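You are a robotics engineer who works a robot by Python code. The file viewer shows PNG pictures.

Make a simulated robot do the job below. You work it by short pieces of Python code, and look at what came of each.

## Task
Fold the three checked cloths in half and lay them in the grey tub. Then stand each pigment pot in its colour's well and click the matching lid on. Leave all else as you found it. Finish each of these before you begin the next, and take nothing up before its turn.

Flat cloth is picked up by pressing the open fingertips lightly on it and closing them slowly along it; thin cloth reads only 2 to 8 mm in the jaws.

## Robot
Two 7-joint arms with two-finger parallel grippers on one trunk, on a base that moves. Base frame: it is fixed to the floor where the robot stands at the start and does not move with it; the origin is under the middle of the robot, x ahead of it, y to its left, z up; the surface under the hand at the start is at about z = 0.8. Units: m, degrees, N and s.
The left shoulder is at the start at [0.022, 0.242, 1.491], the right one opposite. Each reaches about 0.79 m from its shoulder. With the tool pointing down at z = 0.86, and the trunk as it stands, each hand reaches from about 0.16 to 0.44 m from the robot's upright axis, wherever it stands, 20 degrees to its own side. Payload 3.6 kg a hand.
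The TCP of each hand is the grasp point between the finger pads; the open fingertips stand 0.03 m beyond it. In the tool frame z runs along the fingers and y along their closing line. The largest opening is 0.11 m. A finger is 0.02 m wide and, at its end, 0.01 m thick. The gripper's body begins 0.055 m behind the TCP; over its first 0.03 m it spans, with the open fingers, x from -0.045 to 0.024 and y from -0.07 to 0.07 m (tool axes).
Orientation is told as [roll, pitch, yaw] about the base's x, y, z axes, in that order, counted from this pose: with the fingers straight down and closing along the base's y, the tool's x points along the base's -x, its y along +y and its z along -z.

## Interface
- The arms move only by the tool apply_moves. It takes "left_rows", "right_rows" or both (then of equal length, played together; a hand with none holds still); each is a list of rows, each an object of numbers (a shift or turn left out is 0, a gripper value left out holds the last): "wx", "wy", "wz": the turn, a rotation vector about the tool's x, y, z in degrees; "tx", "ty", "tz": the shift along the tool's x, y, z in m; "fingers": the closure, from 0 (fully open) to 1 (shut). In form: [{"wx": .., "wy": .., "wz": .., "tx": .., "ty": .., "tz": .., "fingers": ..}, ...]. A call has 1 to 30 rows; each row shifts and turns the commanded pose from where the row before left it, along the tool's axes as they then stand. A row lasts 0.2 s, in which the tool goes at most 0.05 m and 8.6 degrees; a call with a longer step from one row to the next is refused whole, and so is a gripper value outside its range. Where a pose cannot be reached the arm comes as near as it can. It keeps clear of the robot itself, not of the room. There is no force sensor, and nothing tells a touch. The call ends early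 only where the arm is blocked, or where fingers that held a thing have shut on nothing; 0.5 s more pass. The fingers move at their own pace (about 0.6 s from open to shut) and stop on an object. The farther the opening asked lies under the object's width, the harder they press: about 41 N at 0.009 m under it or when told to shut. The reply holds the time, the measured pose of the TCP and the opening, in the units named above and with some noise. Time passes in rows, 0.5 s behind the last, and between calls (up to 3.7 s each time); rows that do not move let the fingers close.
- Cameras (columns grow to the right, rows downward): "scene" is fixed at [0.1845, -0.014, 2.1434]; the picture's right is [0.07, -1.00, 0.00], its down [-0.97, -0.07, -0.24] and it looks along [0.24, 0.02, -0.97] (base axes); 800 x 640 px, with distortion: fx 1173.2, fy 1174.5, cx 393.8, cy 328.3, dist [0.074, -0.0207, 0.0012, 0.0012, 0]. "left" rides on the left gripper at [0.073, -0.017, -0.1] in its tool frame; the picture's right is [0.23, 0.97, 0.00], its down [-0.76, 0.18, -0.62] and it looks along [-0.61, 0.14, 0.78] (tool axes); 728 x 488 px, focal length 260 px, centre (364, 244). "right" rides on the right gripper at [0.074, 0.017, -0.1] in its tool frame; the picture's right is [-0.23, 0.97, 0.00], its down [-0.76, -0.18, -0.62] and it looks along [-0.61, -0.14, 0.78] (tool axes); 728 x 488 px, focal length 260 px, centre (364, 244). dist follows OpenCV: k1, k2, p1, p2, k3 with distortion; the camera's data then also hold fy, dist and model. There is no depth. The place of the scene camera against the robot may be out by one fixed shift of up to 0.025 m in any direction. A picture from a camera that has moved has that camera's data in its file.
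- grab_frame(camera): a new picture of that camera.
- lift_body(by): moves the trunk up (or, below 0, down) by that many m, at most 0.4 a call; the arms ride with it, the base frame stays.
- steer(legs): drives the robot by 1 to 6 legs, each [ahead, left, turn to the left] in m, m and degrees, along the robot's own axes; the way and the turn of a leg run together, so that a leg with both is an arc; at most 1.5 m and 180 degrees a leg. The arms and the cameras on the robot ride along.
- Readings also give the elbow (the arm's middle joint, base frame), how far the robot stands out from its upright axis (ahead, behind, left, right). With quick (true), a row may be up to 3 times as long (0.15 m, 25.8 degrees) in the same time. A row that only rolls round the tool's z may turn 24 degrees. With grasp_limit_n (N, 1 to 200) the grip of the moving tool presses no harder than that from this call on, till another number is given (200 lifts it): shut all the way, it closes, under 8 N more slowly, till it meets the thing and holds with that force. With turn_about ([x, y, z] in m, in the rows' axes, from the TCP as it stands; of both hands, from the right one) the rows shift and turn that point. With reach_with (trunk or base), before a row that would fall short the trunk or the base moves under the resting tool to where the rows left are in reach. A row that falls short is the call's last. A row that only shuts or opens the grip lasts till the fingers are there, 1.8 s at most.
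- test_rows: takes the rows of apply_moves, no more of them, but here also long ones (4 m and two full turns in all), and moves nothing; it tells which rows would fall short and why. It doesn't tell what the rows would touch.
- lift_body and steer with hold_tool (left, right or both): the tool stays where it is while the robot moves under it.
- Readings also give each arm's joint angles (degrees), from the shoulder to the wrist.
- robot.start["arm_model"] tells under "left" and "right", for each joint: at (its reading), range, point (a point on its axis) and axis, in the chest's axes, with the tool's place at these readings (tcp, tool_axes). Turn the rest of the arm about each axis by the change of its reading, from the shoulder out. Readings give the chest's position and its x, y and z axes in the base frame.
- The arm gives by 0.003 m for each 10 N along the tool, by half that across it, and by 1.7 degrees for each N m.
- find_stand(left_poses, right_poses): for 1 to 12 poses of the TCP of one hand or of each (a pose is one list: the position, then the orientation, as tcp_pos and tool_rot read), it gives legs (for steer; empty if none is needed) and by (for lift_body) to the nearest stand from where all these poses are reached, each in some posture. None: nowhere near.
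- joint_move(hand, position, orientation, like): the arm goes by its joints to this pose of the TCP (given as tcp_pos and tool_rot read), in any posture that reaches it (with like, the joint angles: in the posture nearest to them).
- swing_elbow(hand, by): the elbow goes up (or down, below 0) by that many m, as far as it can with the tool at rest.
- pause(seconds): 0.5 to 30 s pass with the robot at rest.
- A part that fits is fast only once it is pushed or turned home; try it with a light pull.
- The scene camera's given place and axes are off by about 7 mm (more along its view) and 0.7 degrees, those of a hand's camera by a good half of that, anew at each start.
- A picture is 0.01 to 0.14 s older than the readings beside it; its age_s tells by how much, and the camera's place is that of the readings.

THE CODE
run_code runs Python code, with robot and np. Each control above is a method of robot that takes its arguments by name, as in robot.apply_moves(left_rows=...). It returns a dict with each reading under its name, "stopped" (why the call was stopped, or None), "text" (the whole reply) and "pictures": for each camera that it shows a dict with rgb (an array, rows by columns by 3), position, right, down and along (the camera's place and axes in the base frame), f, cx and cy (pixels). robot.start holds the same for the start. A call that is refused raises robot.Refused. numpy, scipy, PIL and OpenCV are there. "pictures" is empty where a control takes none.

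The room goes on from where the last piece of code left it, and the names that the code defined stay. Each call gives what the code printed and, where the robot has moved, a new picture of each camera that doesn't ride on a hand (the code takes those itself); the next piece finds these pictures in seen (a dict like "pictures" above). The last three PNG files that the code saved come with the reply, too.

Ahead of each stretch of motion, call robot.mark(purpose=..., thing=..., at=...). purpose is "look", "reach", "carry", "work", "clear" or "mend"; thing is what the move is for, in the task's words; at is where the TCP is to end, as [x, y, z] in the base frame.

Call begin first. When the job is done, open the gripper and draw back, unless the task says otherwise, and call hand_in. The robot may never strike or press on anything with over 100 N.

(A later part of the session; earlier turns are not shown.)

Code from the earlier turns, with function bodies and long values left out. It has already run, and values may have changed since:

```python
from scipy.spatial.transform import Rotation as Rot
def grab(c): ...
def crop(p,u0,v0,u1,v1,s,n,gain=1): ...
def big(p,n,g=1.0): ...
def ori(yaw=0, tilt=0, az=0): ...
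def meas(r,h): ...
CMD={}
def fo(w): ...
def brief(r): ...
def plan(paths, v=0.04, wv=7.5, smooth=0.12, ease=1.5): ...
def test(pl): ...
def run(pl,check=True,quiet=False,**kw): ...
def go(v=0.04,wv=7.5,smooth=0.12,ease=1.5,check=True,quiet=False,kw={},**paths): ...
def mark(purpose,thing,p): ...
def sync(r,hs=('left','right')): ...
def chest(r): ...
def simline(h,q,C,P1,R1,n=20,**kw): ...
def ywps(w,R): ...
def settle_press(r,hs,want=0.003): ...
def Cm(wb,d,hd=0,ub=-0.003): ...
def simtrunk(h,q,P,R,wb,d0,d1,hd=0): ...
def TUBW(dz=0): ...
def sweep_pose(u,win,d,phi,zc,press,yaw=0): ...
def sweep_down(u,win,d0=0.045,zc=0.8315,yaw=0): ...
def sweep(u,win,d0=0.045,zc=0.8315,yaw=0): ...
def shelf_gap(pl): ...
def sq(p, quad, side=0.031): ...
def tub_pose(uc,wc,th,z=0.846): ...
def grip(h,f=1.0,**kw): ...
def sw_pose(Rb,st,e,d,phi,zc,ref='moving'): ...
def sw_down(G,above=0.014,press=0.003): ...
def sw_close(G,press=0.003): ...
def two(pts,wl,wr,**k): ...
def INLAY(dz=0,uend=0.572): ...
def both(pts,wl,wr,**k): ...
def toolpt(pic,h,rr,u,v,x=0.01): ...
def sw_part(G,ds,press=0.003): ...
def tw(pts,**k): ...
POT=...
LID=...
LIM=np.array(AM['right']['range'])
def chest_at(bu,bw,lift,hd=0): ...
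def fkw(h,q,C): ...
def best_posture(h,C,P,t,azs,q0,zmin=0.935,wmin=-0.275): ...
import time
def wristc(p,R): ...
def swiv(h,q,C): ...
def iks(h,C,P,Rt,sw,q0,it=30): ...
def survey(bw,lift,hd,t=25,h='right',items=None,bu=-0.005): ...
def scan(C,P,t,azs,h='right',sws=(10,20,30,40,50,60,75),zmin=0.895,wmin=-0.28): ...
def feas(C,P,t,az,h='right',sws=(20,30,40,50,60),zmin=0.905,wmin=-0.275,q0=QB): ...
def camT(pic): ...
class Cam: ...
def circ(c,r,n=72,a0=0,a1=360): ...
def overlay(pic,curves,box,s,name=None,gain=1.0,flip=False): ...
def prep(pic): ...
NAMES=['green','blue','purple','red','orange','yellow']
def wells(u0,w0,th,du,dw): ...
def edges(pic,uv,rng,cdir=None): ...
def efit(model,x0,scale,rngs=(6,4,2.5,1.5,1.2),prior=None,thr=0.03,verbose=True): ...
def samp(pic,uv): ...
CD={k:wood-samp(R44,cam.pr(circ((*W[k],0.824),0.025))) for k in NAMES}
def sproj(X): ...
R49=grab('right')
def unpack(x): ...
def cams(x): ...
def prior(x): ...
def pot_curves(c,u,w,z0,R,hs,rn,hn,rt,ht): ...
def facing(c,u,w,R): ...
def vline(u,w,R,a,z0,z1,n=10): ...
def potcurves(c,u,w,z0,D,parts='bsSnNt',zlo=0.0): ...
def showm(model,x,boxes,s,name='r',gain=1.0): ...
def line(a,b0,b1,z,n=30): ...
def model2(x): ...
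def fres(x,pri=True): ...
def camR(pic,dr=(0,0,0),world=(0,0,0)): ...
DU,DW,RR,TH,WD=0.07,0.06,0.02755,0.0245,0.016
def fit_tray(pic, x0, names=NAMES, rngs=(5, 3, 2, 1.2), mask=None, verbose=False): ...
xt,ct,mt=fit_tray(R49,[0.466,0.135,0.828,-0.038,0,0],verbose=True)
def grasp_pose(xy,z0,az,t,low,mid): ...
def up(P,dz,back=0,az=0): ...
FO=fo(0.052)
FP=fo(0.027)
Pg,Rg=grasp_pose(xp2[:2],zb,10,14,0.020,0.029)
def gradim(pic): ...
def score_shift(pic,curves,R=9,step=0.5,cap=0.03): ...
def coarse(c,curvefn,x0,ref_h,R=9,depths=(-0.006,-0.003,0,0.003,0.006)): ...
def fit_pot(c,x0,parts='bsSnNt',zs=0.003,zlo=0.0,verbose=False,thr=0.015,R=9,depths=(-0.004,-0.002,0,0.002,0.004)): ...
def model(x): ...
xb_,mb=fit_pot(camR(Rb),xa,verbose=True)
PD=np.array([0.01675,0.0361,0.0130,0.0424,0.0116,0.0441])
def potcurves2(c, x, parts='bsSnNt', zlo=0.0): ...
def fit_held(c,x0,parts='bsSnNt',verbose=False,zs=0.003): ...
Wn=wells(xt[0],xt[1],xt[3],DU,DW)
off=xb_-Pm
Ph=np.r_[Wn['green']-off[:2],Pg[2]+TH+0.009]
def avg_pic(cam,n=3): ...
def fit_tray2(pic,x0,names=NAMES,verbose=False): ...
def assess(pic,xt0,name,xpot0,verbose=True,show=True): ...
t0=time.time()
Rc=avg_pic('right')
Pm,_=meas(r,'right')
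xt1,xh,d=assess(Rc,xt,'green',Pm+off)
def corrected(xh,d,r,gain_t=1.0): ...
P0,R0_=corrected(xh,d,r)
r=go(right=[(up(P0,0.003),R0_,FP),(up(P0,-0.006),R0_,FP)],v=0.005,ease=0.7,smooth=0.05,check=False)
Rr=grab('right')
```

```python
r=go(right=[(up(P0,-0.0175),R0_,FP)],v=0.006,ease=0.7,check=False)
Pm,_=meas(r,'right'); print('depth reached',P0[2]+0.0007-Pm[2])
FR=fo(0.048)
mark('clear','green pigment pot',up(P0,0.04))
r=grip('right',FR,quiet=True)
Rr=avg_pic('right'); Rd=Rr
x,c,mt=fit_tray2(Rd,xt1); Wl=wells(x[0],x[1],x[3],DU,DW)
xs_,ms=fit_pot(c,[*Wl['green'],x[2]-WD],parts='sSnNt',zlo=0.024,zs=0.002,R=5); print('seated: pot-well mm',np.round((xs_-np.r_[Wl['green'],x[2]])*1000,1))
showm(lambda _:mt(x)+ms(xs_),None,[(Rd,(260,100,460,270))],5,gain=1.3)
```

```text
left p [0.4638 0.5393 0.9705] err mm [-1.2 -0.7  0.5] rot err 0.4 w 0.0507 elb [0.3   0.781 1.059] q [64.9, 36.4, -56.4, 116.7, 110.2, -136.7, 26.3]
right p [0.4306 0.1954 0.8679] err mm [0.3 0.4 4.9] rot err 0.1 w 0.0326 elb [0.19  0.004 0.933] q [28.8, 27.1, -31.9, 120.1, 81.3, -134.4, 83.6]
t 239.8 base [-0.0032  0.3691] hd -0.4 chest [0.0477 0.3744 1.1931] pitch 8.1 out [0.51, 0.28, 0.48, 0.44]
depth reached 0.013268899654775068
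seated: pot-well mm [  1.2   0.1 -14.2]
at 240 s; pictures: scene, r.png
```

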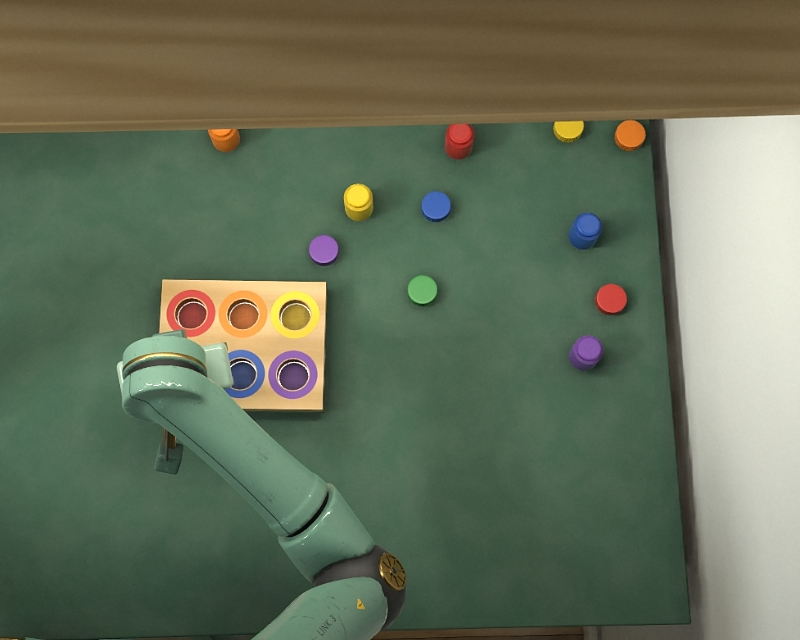

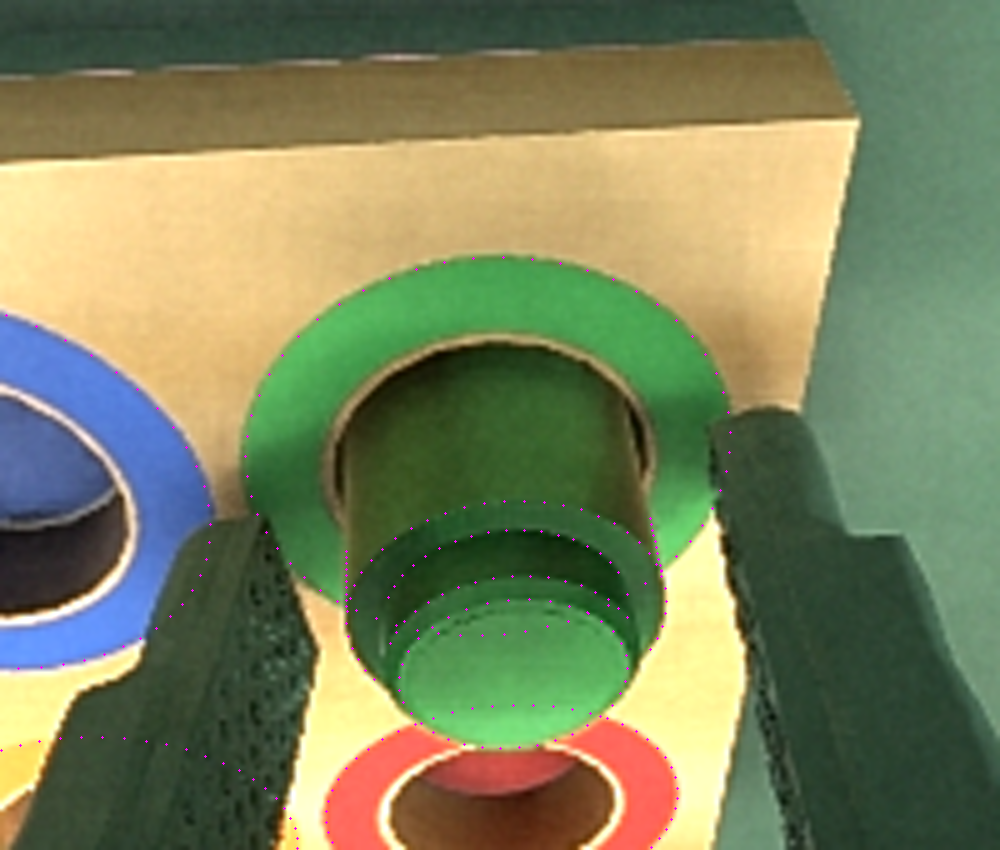

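```python
x,c,mt=fit_tray2(Rc,xt1); Wl=wells(x[0],x[1],x[3],DU,DW)
def model(y):
    o=[]
    for k in ('blue',):
        a,h=facing(c,*Wl[k],0.0179)
        o.append((Rc,c.pr(circ((*Wl[k],x[2]-y[0]),y[1],40,a+180-62,a+180+62))))
        o.append((Rc,c.pr(circ((*Wl[k],x[2]),y[2],60))))
    return o
y=efit(model,[0.0155,0.0179,0.0177],[1e-3]*3,rngs=(2,1,0.8)); print(y)
showm(model,y,[(Rc,(205,120,320,215))],9)
r2=robot.test_rows(right_rows=[{'tx':0}]); print(r2['text'][:300])
```

```text
fit: n 98 median |res| px 0.26
[0.0158 0.018  0.0177]
every row is in reach
at 240 s; pictures: scene, r.png
```

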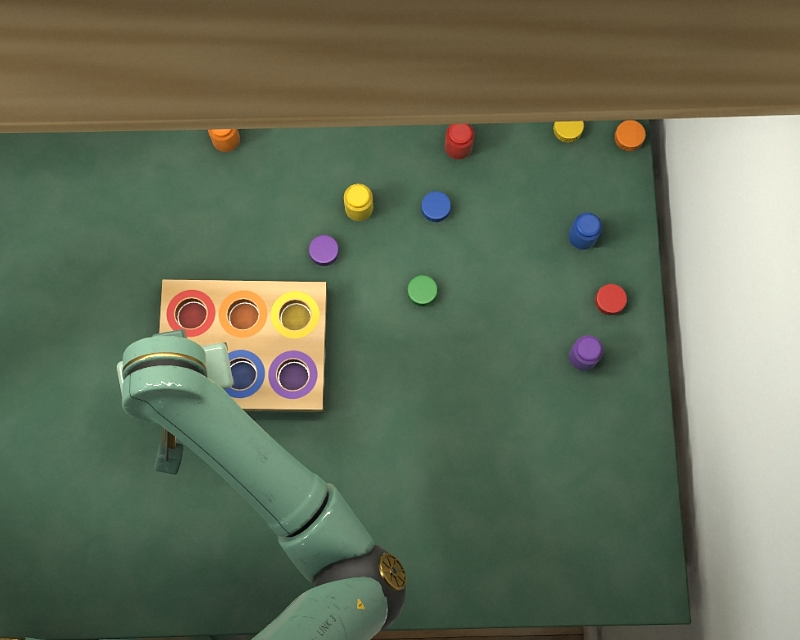

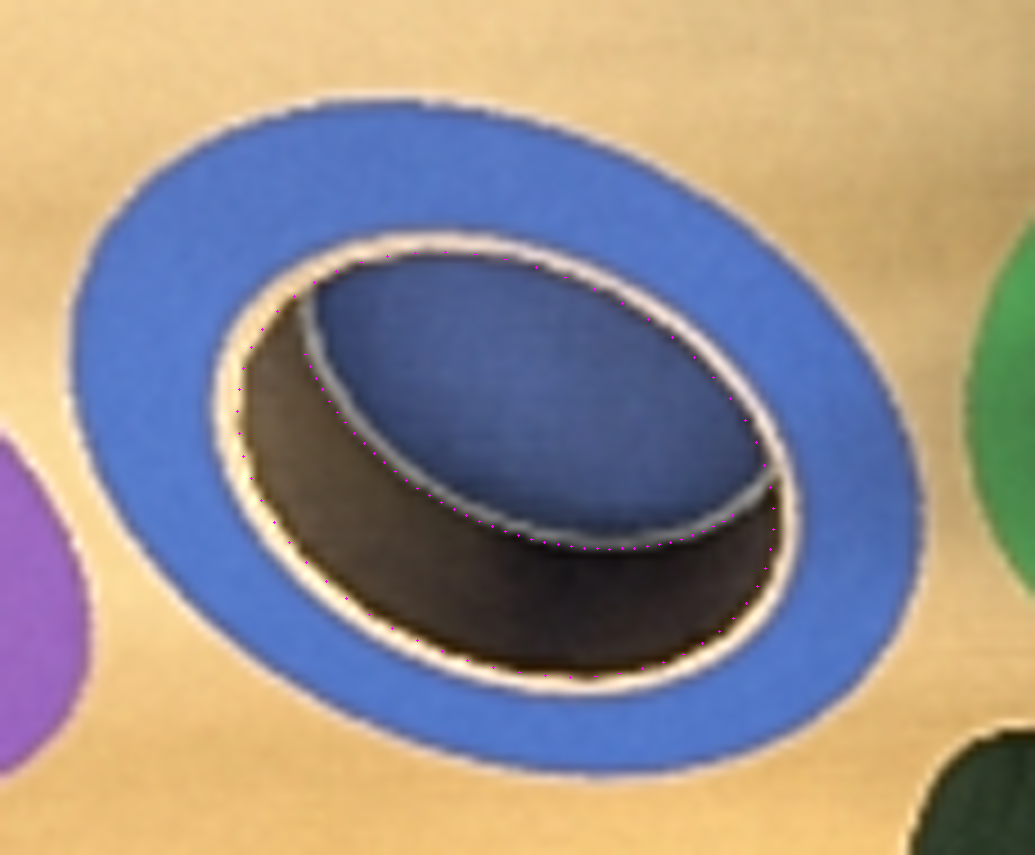

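```python
P,R=CMD['right']
mark('reach','orange pigment pot',(0.66,0.13,0.935))
r=go(right=[(up(P,0.045),R,FR),((0.50,0.185,0.935),ori(7,18,7),FO),((0.625,0.165,0.935),ori(4,24,4),FO)],v=0.04,quiet=True)
th=np.radians(18.4); V=np.array([[np.sin(th)/th,-(1-np.cos(th))/th],[(1-np.cos(th))/th,np.sin(th)/th]])
Rh=Rot.from_euler('z',-0.4,degrees=True).as_matrix()[:2,:2]
al=np.linalg.solve(V,Rh.T@(np.array([-0.003,0.132])-np.array([-0.0032,0.3691]))); print(al)
r=robot.steer(legs=[[float(al[0]),float(al[1]),18.4]]); sync(r); brief(r); print(r['stopped'])
Rr=avg_pic('right'); R50=Rr; big(Rr,'r'); L=grab('left'); L50=L; big(L,'l')
```

```text
[-0.0362 -0.2353]
left p [0.3906 0.4409 0.9695] err mm [0. 0. 0.] rot err 0.0 w 0.0507 elb [0.157 0.618 1.058] q [65.0, 36.5, -56.2, 116.7, 110.3, -136.6, 26.2]
right p [0.6625 0.1378 0.9356] err mm [0. 0. 0.] rot err 0.0 w 0.0507 elb [ 0.397 -0.08   1.005] q [55.6, 19.0, -31.0, 82.9, 67.4, -115.2, 60.7]
t 244.4 base [-0.0014  0.1375] hd 18.4 chest [0.0492 0.1522 1.1925] pitch 8.2 out [0.65, 0.29, 0.48, 0.4]
None
at 244 s; pictures: scene, r.png, l.png
```

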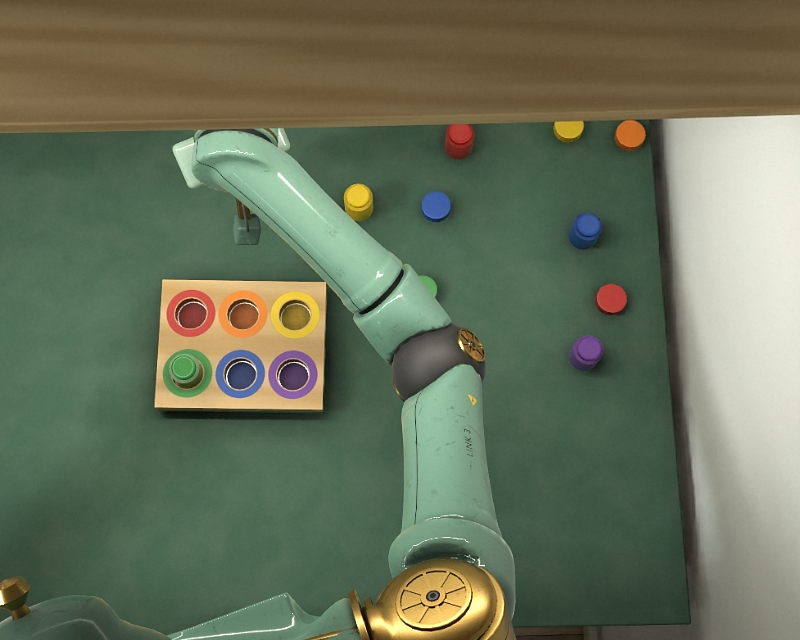

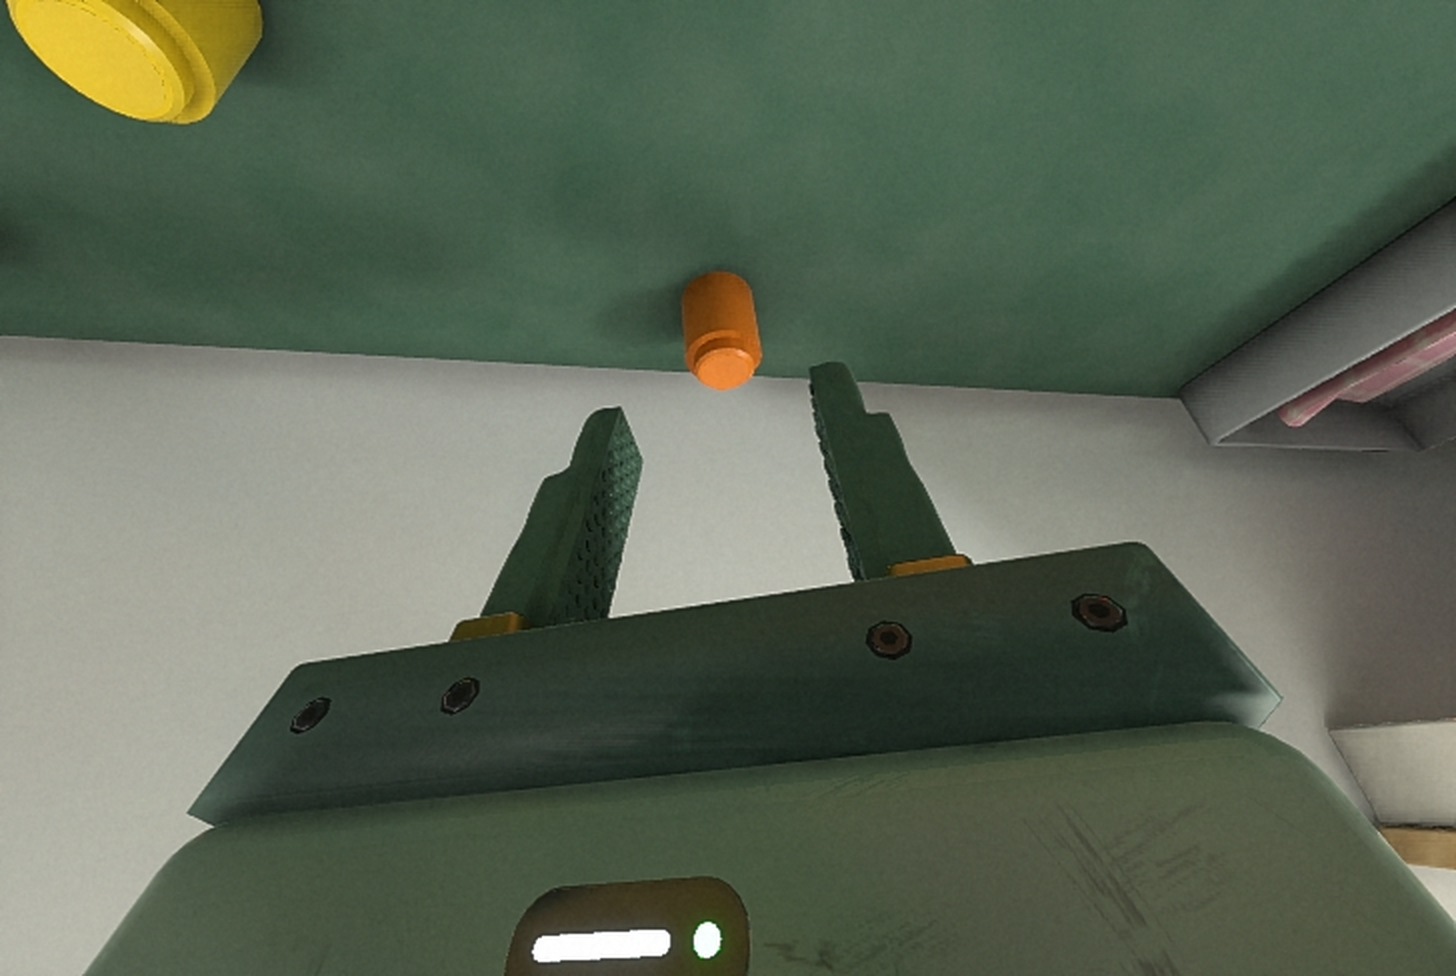

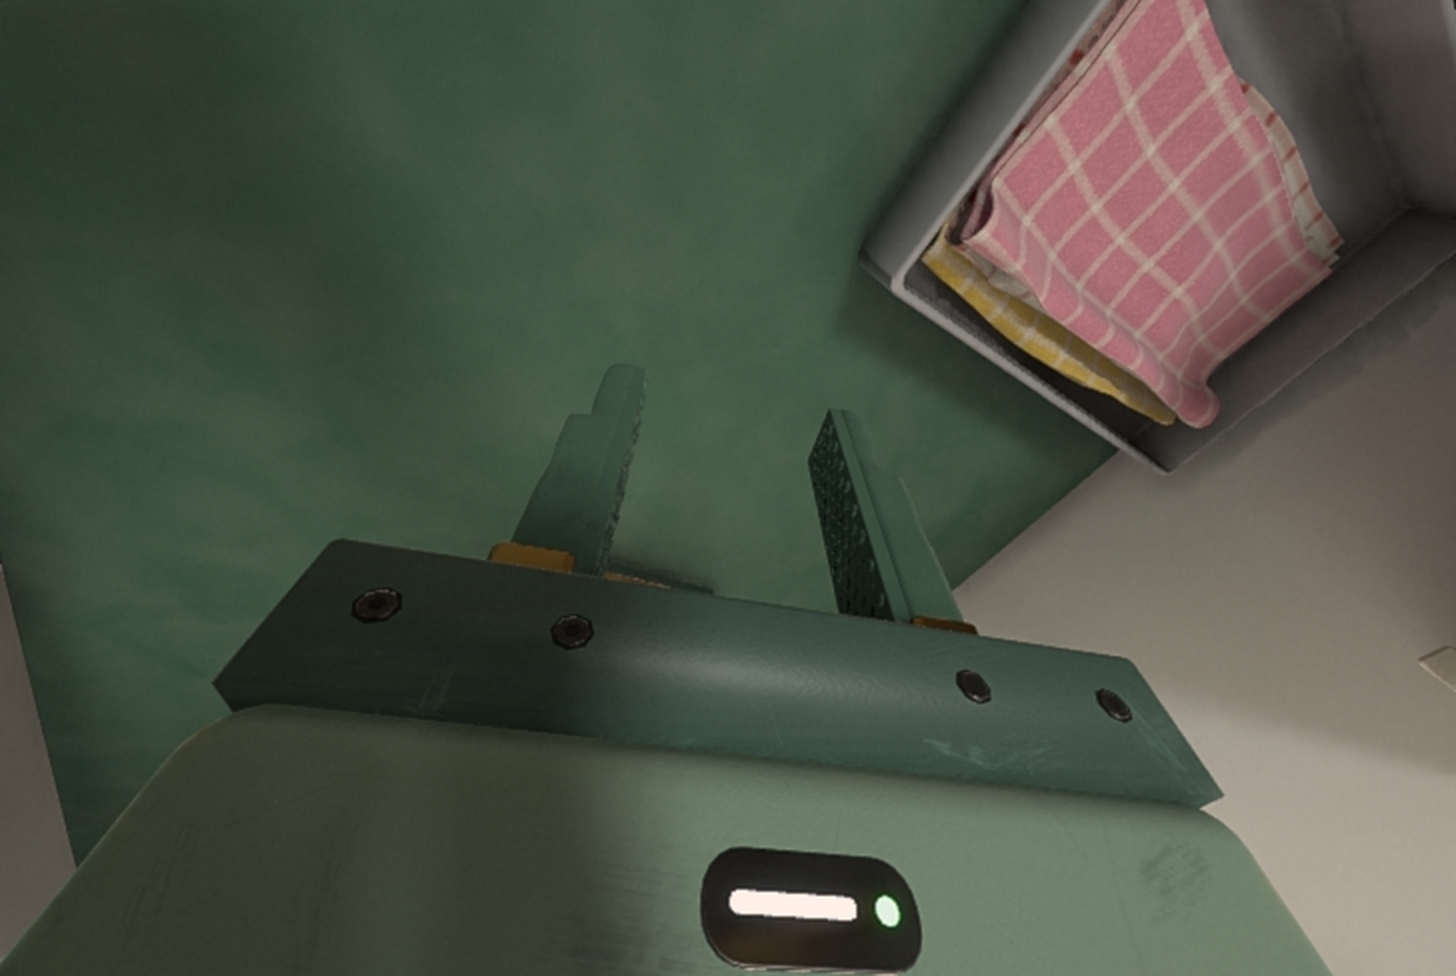

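```python
def find_pot(pic,xy,z0=0.802,R=16):
    c=camR(pic); x,m=fit_pot(c,[*xy,z0],R=R,zs=0.0015,verbose=True,depths=(-0.002,0,0.002)); return x,m
xo,mo=find_pot(R50,(0.733,0.16)); print(np.round(xo,4))
uv=camR(R50).pr(xo+[0,0,0.02]); showm(mo,xo,[(R50,(uv[0]-50,uv[1]-50,uv[0]+50,uv[1]+50))],6)
Pg,Rg=grasp_pose(xo[:2],0.802,22,24,0.020,0.029)
pl=plan({'right':[(up(Pg,0.04,0.018,22),Rg,FO),(Pg,Rg,FO)]},v=0.03); print(test(pl))
print(feas(chest(r),Pg,24,22))
```

```text
fit: n 145 median |res| px 0.13
[0.7253 0.1594 0.7998]
every row is in reach
([20, 30, 40, 50, 60], array([ 68.4453,  19.2302, -58.9894,  53.422 ,  67.9508, -78.2119,  47.8234]))
at 244 s; pictures: scene, r.png
```

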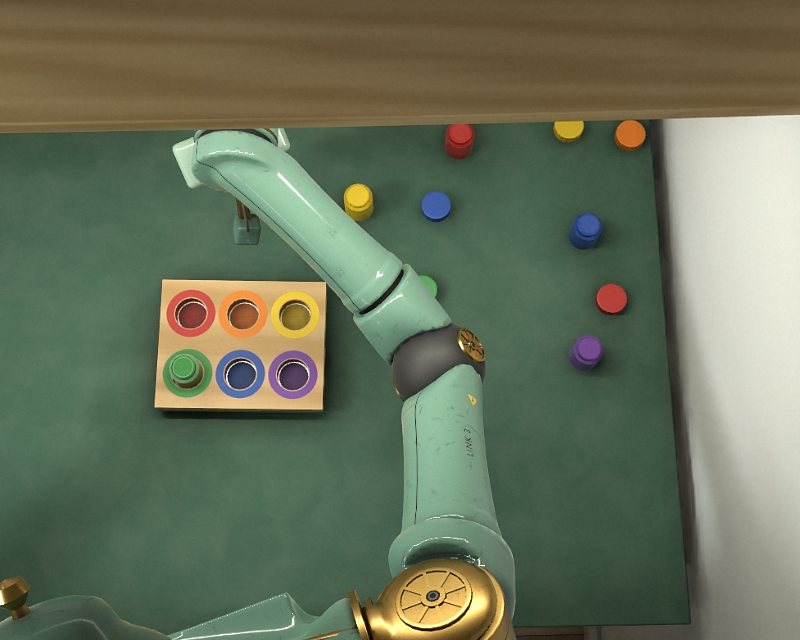

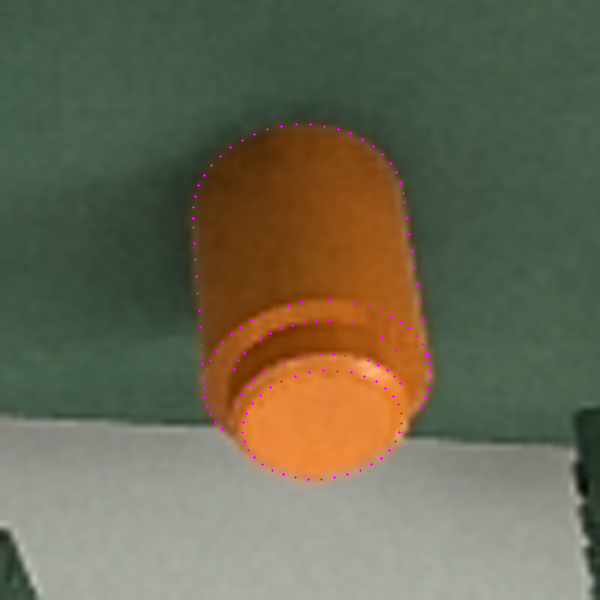

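```python
ST={}
def pick_pot(name,xo,az,t,z0=0.801):
    global r
    Pg,Rg=grasp_pose(xo[:2],z0,az,t,0.020,0.029)
    mark('reach',name+' pigment pot',Pg)
    r=go(right=[(up(Pg,0.04,0.04*np.tan(np.radians(t))*0.7,az),Rg,FO),(Pg,Rg,FO)],v=0.03,quiet=True)
    Pm,Rm=meas(r,'right'); pic=avg_pic('right',2); c=camR(pic)
    xa,ma=fit_pot(c,[xo[0],xo[1],z0],verbose=True,zs=0.002)
    e=xa+[0,0,0.029]-Pm; yv=Rg[:,1]; lat=e@yv
    ft=Rm.T@e; print('pot at grasp',np.round(xa,4),'in tool mm',np.round(ft*1000,1),'track',np.round((Pm-Pg)*1000,1))
    assert abs(lat)<0.006 and abs(ft[0])<0.006
    P1=Pg+yv*lat
    r=run({'right':[(P1,Rg,fo(0.044)),(P1,Rg,fo(0.037)),(P1,Rg,FP),(P1,Rg,FP)]},check=False,quiet=True)
    Pm2,Rm2=meas(r,'right'); print('width',r['right_width'])
    assert 0.030<r['right_width']<0.035
    ST.update(name=name,Pg=P1,Rg=Rg,t=t,az=az,off_tool=Rm2.T@(xa-Pm2)*np.array([1,0,1]),pic=pic,xa=xa)
def carry_pot(name,az2,via=(),clear=0.065):
    global r,XT
    Rw=ori(az2,ST['t'],az2); Wl=wells(XT[0],XT[1],XT[3],DU,DW)
    Ph=np.r_[Wl[name],XT[2]+0.009]-Rw@ST['off_tool']
    mark('carry',name+' pigment pot',up(Ph,-0.023))
    Pg=ST['Pg']; d=Ph-Pg; d[2]=0; L_=np.linalg.norm(d); d/=L_
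    zc=Pg[2]+clear
    wps=[(up(Pg,0.03)+d*0.004,ST['Rg'],FP),(np.r_[(Pg+d*0.04)[:2],zc],ST['Rg'],FP)]+[(np.r_[v[:2],zc],ori(v[2],ST['t'],v[2]),FP) for v in via]+[(np.r_[(Ph-d*0.012)[:2],zc],Rw,FP),(up(Ph,0.012),Rw,FP),(Ph,Rw,FP)]
    r=go(right=wps,v=0.038,smooth=0.1)
    pic=avg_pic('right'); Pm,Rm=meas(r,'right')
    XT,xh,dd=assess(pic,XT,name,Pm+Rm@ST['off_tool'])
    ST.update(xh=xh,d=dd,pic2=pic)
XT=xt1.copy(); XT[:2]+=[-0.002,0.002]
pick_pot('orange',xo,22,24)
carry_pot('orange',25,clear=0.05)
```

```text
fit: n 150 median |res| px 0.25
pot at grasp [0.7253 0.1607 0.7983] in tool mm [ 0.1  2.1 27.8] track [-0.3 -1.2  0.2]
width 0.0326
left p [0.3905 0.4405 0.9698] err mm [-0.1 -0.4  0.3] rot err 0.1 w 0.0507 elb [0.157 0.618 1.058] q [64.9, 36.5, -56.2, 116.7, 110.3, -136.6, 26.2]
right p [0.4891 0.1322 0.8915] err mm [-0.7 -0.4  0.8] rot err 0.0 w 0.0326 elb [ 0.311 -0.136  0.933] q [32.0, 24.4, -35.3, 120.9, 69.4, -129.9, 84.8]
t 249.1 base [-0.0015  0.1379] hd 18.4 chest [0.0487 0.152  1.1926] pitch 8.2 out [0.51, 0.29, 0.48, 0.43]
fit: n 256 median |res| px 0.31
fit: n 151 median |res| px 0.17
tray [ 0.4675  0.1361  0.8278 -0.0342  0.0055 -0.0044] pot [ 0.4989  0.1374  0.8372 -0.0051 -0.0015] tilt deg [-0.3 -0.1] well-pot mm [ 3.6 -2.5 -9.4]
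at 249 s; pictures: scene, r.png
```

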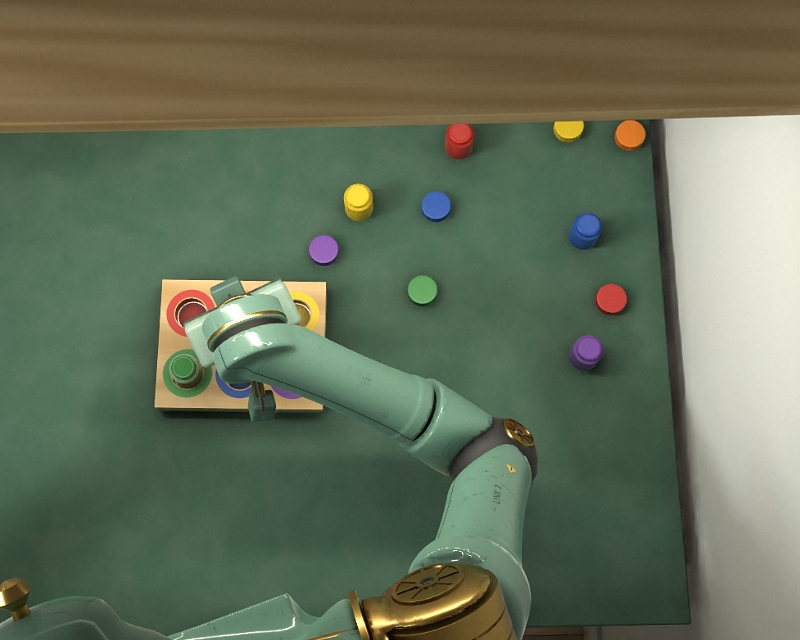

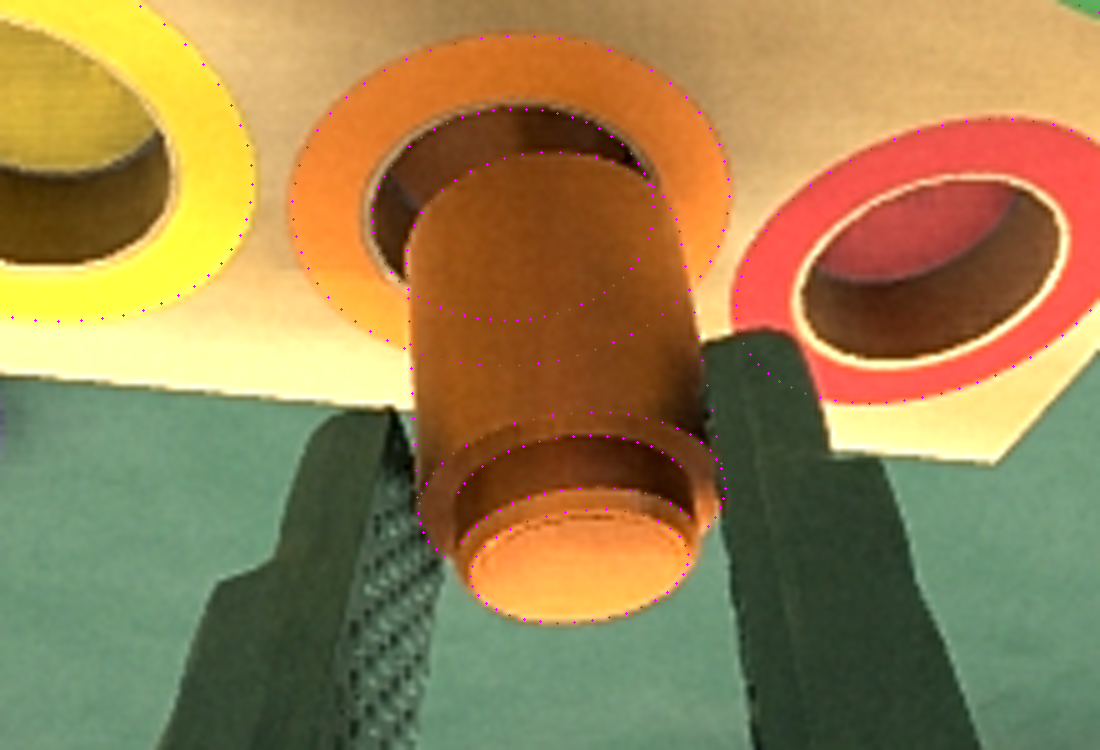

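```python
pic=ST['pic2']; x,c,mt=fit_tray2(pic,XT); Wl=wells(x[0],x[1],x[3],DU,DW)
for k in NAMES:
    try:
        m=lambda y:[(pic,c.pr(circ((y[0],y[1],x[2]),y[2],90)),None,CD[k])]
        y=efit(m,[*Wl[k],RR],[1e-3]*3,rngs=(2,1.2),verbose=True); print(k,np.round((y[:2]-Wl[k])*1000,2),round(y[2]*1000,2))
    except Exception as e: print(k,e)
showm(mt,x,[(pic,(100,0,620,280))],2,gain=1.1)
```

```text
fit: n 58 median |res| px 0.08
green [ 0.24 -0.06] 27.87
fit: n 57 median |res| px 0.17
blue [0.18 0.1 ] 27.5
fit: n 43 median |res| px 0.16
purple [0.12 0.43] 27.63
fit: n 78 median |res| px 0.06
red [ 0.19 -0.39] 27.81
fit: n 68 median |res| px 0.26
orange [ 0.14 -0.02] 28.0
fit: n 90 median |res| px 0.19
yellow [-0.07  0.15] 27.64
at 249 s; pictures: r.png
```

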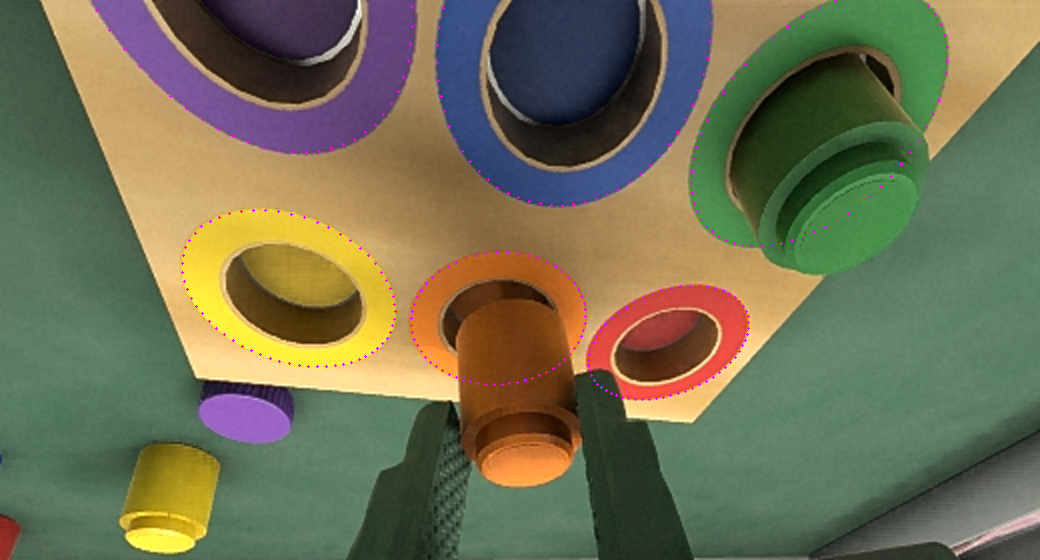

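```python
def fit_tray_free(pic,x0):
    def cam(x):
        c=camR(pic); c.A=Rot.from_rotvec([x[4],x[5],0]).as_matrix()@c.A; return c
    def model(x):
        c=cam(x); Wl=wells(x[0],x[1],x[3],x[6],DW); return [(pic,c.pr(circ((*Wl[k],x[2]),x[7],80)),None,CD[k]) for k in NAMES]
    return efit(model,np.r_[x0,DU,RR],[1e-3]*3+[1e-2,3e-3,3e-3,1e-3,1e-3],rngs=(2,1.2,1.2))
print(np.round(fit_tray_free(pic,XT),5)); print(np.round(fit_tray_free(Rc,xt1),5)); print(np.round(fit_tray_free(Rd,xt1),5)); print(np.round(fit_tray_free(R49,xt),5))
```

```text
fit: n 348 median |res| px 0.17
[ 0.468   0.1362  0.8272 -0.0359  0.0047 -0.005   0.0704  0.0279]
fit: n 390 median |res| px 0.17
[ 0.4669  0.1361  0.8271 -0.0327 -0.0007  0.0006  0.07    0.0277]
fit: n 385 median |res| px 0.17
[ 0.4674  0.1361  0.8273 -0.034   0.0022 -0.0045  0.0702  0.0278]
fit: n 415 median |res| px 0.14
[ 0.4666  0.1367  0.8286 -0.0376  0.01   -0.0022  0.0699  0.0277]
at 249 s; pictures: none, as the robot has not moved
```

```python
DU,RR=0.0701,0.0278
Pm,Rm=meas(r,'right')
XT,xh,d=assess(pic,XT,'orange',Pm+Rm@ST['off_tool'],show=False)
x,c,mt=fit_tray2(pic,XT); Wl=wells(x[0],x[1],x[3],DU,DW)
xs_,ms=fit_pot(c,[*Wl['green'],x[2]-0.0155],parts='sSnNt',zlo=0.022,zs=0.004,R=8,verbose=True); print('green seated: pot-well mm',np.round((xs_-np.r_[Wl['green'],x[2]])*1000,1), 'ray',np.round((xs_+[0,0,0.04]-c.p)/abs((xs_+[0,0,0.04]-c.p)[2]),2))
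x,c,mt=fit_tray2(Rd,xt1); Wl=wells(x[0],x[1],x[3],DU,DW)
xs2,ms2=fit_pot(c,[*Wl['green'],x[2]-0.0155],parts='sSnNt',zlo=0.022,zs=0.004,R=5,verbose=True); print('green seated: pot-well mm',np.round((xs2-np.r_[Wl['green'],x[2]])*1000,1), 'ray',np.round((xs2+[0,0,0.04]-c.p)/abs((xs2+[0,0,0.04]-c.p)[2]),2))
showm(lambda _:ms(xs_)+ms2(xs2),None,[(pic,(440,0,590,150)),(Rd,(290,130,420,260))],6,gain=1.4)
```

```text
fit: n 262 median |res| px 0.19
fit: n 151 median |res| px 0.17
tray [ 0.4676  0.1364  0.8269 -0.0363  0.0058 -0.0014] pot [ 0.4985  0.1374  0.8368 -0.0047  0.0014] tilt deg [-0.3  0.1] well-pot mm [ 4.  -2.3 -9.9]
fit: n 124 median |res| px 0.12
green seated: pot-well mm [  0.5  -1.1 -13. ] ray [ 0.52  0.95 -1.  ]
fit: n 123 median |res| px 0.12
green seated: pot-well mm [  0.8   0.2 -14.2] ray [ 1.15  0.03 -1.  ]
at 249 s; pictures: r.png
```

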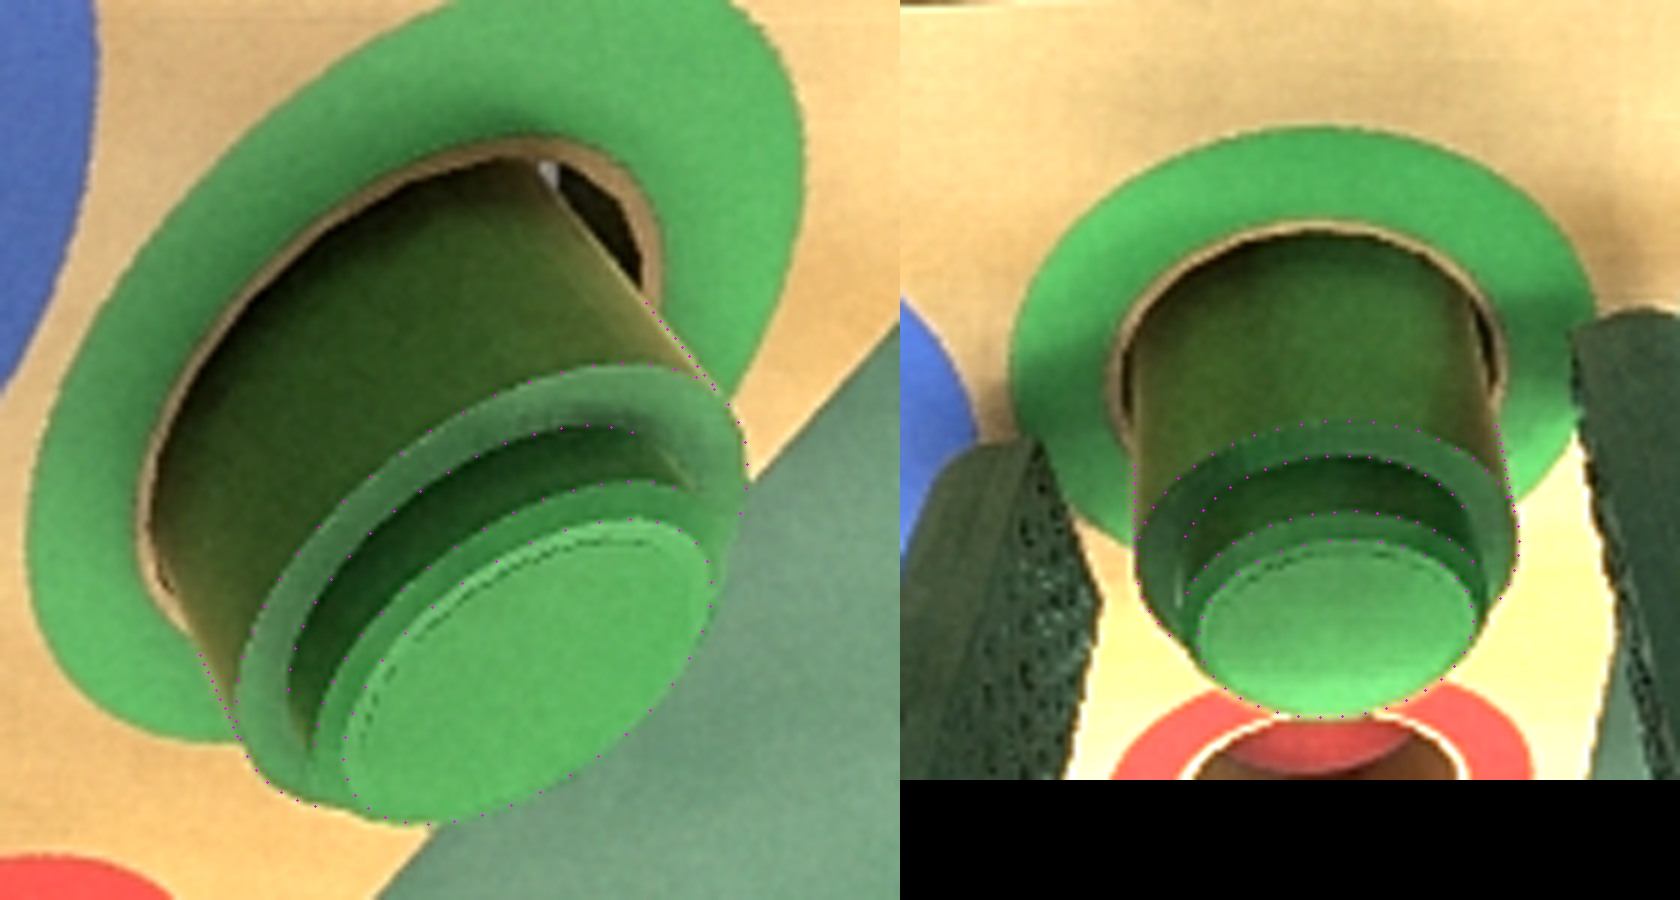

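```python
def insert_pot(xh,d):
    global r
    tilt=np.degrees(np.hypot(xh[3],xh[4])); 
    P0,R0_=corrected(xh,d,r,1.0 if tilt>0.7 else 0.0)
    r=go(right=[(up(P0,0.004),R0_,FP),(up(P0,-0.006),R0_,FP)],v=0.005,ease=0.7,smooth=0.05,check=False,quiet=True)
    Pm,_=meas(r,'right'); lag=(Pm-CMD['right'][0])*1000; print('lag at 6 mm',np.round(lag,1))
    ST.update(P0=P0,R0=R0_)
    if lag[2]>2.5: print('NOT IN'); return False
    r=go(right=[(up(P0,-0.0152),R0_,FP)],v=0.006,ease=0.7,check=False,quiet=True)
    Pm,_=meas(r,'right'); lag=(Pm-CMD['right'][0])*1000; print('lag at floor',np.round(lag,1))
    if lag[2]>5: print('JAM?'); return False
    mark('clear',ST['name']+' pigment pot',up(P0,0.04))
    r=grip('right',FR,quiet=True); return True
def seated(name,show=True):
    global XT
    pic=avg_pic('right',2); x,c,mt=fit_tray2(pic,XT); Wl=wells(x[0],x[1],x[3],DU,DW)
    xs_,ms=fit_pot(c,[*Wl[name],x[2]-0.0144],parts='sSnNt',zlo=0.022,zs=0.001,R=5); print(name,'seated: pot-well mm',np.round((xs_-np.r_[Wl[name],x[2]])*1000,1),'tray',np.round(x,4))
    uv=c.pr(xs_+[0,0,0.025])
    if show: showm(lambda _:mt(x)+ms(xs_),None,[(pic,(uv[0]-100,uv[1]-70,uv[0]+100,uv[1]+70))],4,gain=1.2)
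    return pic
if insert_pot(xh,d): _=seated('orange')
```

```text
lag at 6 mm [-0.6  0.2  0.3]
lag at floor [-0.6 -0.1  1.8]
orange seated: pot-well mm [  0.3   0.4 -13.8] tray [ 0.4673  0.1363  0.8274 -0.035   0.0066 -0.0034]
at 252 s; pictures: scene, r.png
```

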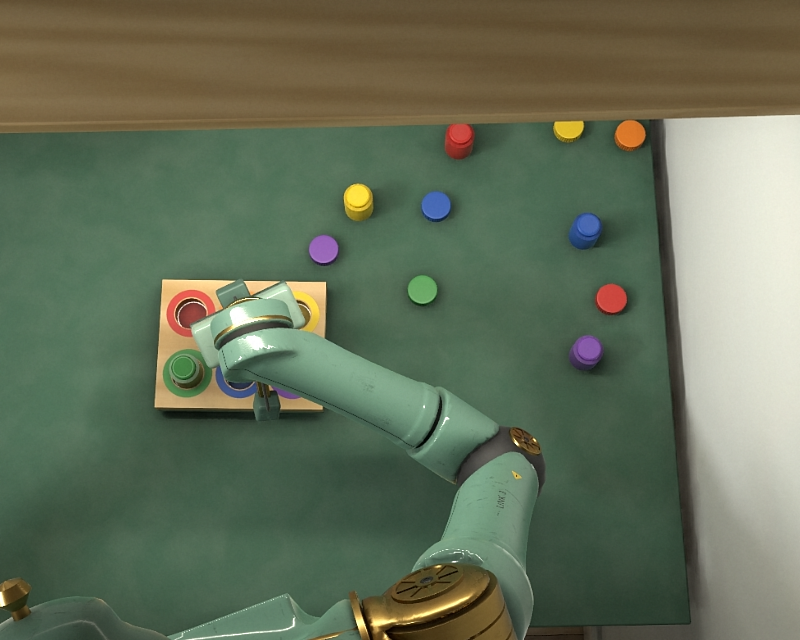

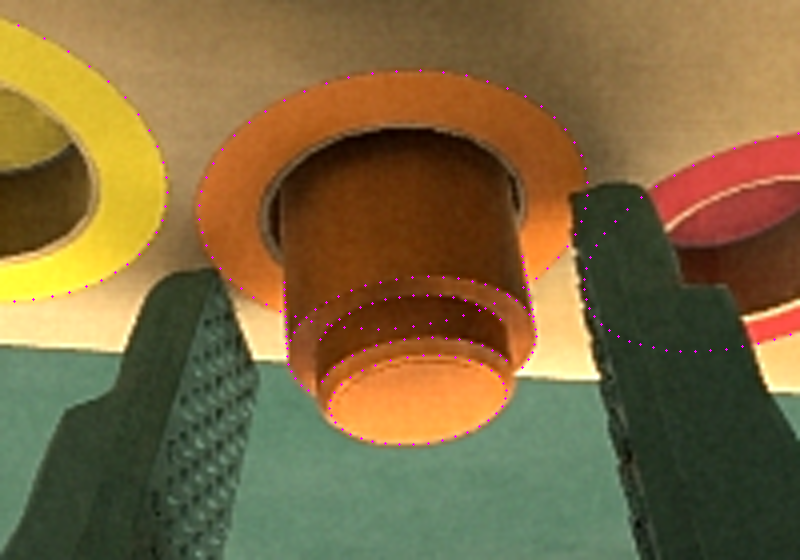

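```python
for D in (POT,LID):
    if not D.get('_c'):
        for k in list(D): D[k]=(D[k][0]-0.009,D[k][1]-0.011)
        D['_c']=True
def simw(wps,q=None,h='right',label=''):
    C=chest(r); q=np.array(r[h+'_joint angles']) if q is None else q
    ew,ez,mm,jj=9,9,999,0
    for w in wps:
        p0,R0s,_=fkw(h,q,C); n=max(2,int(np.linalg.norm(np.array(w[0])-p0)/0.03)+1)
        from scipy.spatial.transform import Slerp
        sl=Slerp([0,1],Rot.from_matrix([R0s,w[1]]))
        for s in np.linspace(0,1,n+1)[1:]:
            q=simline(h,q,C,p0+(np.array(w[0])-p0)*s,sl(s).as_matrix(),n=3); q=np.array(q[0] if isinstance(q,tuple) else q)
            e=fkw(h,q,C)[2][3]; m=np.minimum(q-LIM[:,0],LIM[:,1]-q)
            ew=min(ew,e[1]); ez=min(ez,e[2])
            if m.min()<mm: mm,jj=m.min(),m.argmin()+1
    print(f'{label}: min elbow w {ew:.3f} z {ez:.3f}; margin {mm:.0f} (j{jj}); end elbow {np.round(e,3)} q {np.round(q)} sw {swiv(h,q,C):.0f}')
    return q
Wl=wells(XT[0],XT[1],XT[3],DU,DW)
q=np.array(r['right_joint angles']); print(q,swiv('right',q,chest(r)))
for nm,t,az,az2 in [('red',18,0,35),('yellow',14,15,25),('blue',12,-10,35),('purple',10,-10,35)]:
    Pg,Rg=grasp_pose(POT[nm],0.801,az,t,0.02,0.029); Pw,Rw=grasp_pose(Wl[nm],0.813,az2,t,0.02,0.029)
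    q=simw([(up(Pg,0.07),Rg),(Pg,Rg)],q,label='to '+nm)
    q=simw([(up(Pg,0.068),Rg),(up(Pw,0.056),Rw),(Pw,Rw),(up(Pw,0.045),Rw)],q,label='  well')
```

```text
[  29.8   25.4  -36.1  118.    62.6 -121.1   78.8] 36.51697824703904
to red: min elbow w -0.207 z 0.937; margin 27 (j4); end elbow [ 0.368 -0.193  1.009] q [ 46.  38. -17.  66.  66. -98.  46.] sw 42
  well: min elbow w -0.200 z 0.945; margin 27 (j6); end elbow [ 0.355 -0.083  0.96 ] q [  45.   18.  -41.  109.   82. -135.   84.] sw 37
to yellow: min elbow w -0.176 z 0.964; margin 29 (j6); end elbow [ 0.35  -0.169  0.976] q [  40.   32.  -22.   87.   73. -114.   58.] sw 41
  well: min elbow w -0.188 z 0.949; margin 23 (j4); end elbow [ 0.339 -0.183  0.973] q [  38.   35.  -33.  121.   94. -138.   93.] sw 46
to blue: min elbow w -0.310 z 0.978; margin 23 (j4); end elbow [ 0.264 -0.289  1.   ] q [  13.   51.   12.   86.   80. -109.   52.] sw 51
  well: min elbow w -0.310 z 0.938; margin 15 (j4); end elbow [ 0.352 -0.144  0.969] q [  42.   29.  -47.  126.  101. -146.  104.] sw 46
to purple: min elbow w -0.343 z 0.973; margin 6 (j4); end elbow [ 0.126 -0.303  0.98 ] q [ -21.   40.   37.  118.   87. -119.   61.] sw 55
  well: min elbow w -0.344 z 0.951; margin 6 (j4); end elbow [ 0.337 -0.202  0.982] q [  38.   40.  -41.  131.  103. -141.   98.] sw 51
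at 252 s; pictures: none, as the robot has not moved
```

```python
def to_hover(name,xy,az,t,kind='pigment pot',zc=0.925,via=()):
    global r
    Pg,Rg=grasp_pose(xy,0.801,az,t,0.020,0.029); Ph=up(Pg,zc-Pg[2],0.03,az)
    P,R=CMD['right']; mark('reach',name+' '+kind,Pg)
    d=Ph-P; d[2]=0; d/=np.linalg.norm(d)
    wps=[(up(P,0.035),R,FR),(np.r_[(P+d*0.025)[:2],max(zc,P[2]+0.055)],R,FR)]+list(via)+[(Ph,Rg,FO)]
    r=go(right=wps,v=0.04,smooth=0.1)
    return avg_pic('right',2)
pic=to_hover('red',POT['red'],0,18); R51=pic
xo,mo=find_pot(pic,POT['red']); print(np.round(xo,4),POT['red'])
assert np.linalg.norm(xo[:2]-POT['red'])<0.012 and abs(xo[2]-0.801)<0.005
pick_pot('red',xo,0,18)
carry_pot('red',35,clear=0.068)
big(R51,'r2')
```

```text
left p [0.3903 0.4406 0.9699] err mm [-0.3 -0.3  0.4] rot err 0.1 w 0.0507 elb [0.158 0.618 1.058] q [65.1, 36.5, -56.3, 116.8, 110.5, -136.7, 26.3]
right p [ 0.6778 -0.132   0.9257] err mm [-0.8 -1.   0.7] rot err 0.3 w 0.0507 elb [ 0.359 -0.213  1.01 ] q [43.0, 41.2, -9.4, 83.6, 77.5, -119.7, 60.2]
t 254.6 base [-0.0015  0.1379] hd 18.4 chest [0.0489 0.1519 1.1917] pitch 8.3 out [0.59, 0.29, 0.48, 0.52]
fit: n 149 median |res| px 0.20
[ 0.709  -0.1231  0.8009] (0.716, -0.131)
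fit: n 145 median |res| px 0.24
pot at grasp [ 0.7098 -0.1225  0.7986] in tool mm [-0.2  0.4 26.3] track [-0.2  0.2 -0. ]
width 0.0326
left p [0.3903 0.4406 0.9699] err mm [-0.3 -0.3  0.4] rot err 0.1 w 0.0507 elb [0.158 0.617 1.058] q [65.1, 36.5, -56.3, 116.7, 110.4, -136.6, 26.3]
right p [0.4973 0.1899 0.8909] err mm [-0.5 -0.3  0.3] rot err 0.1 w 0.0326 elb [ 0.336 -0.077  0.942] q [40.1, 15.5, -38.2, 108.6, 75.8, -134.1, 78.5]
t 260.5 base [-0.0015  0.1379] hd 18.4 chest [0.0488 0.1519 1.192 ] pitch 8.2 out [0.52, 0.29, 0.48, 0.38]
fit: n 210 median |res| px 0.27
fit: n 149 median |res| px 0.18
tray [ 0.4667  0.1358  0.8268 -0.0346 -0.0003  0.0027] pot [ 0.5037  0.195   0.8357 -0.0064  0.0049] tilt deg [-0.4  0.3] well-pot mm [ 0.1 -0.5 -8.9]
at 261 s; pictures: scene, r.png, r2.png
```

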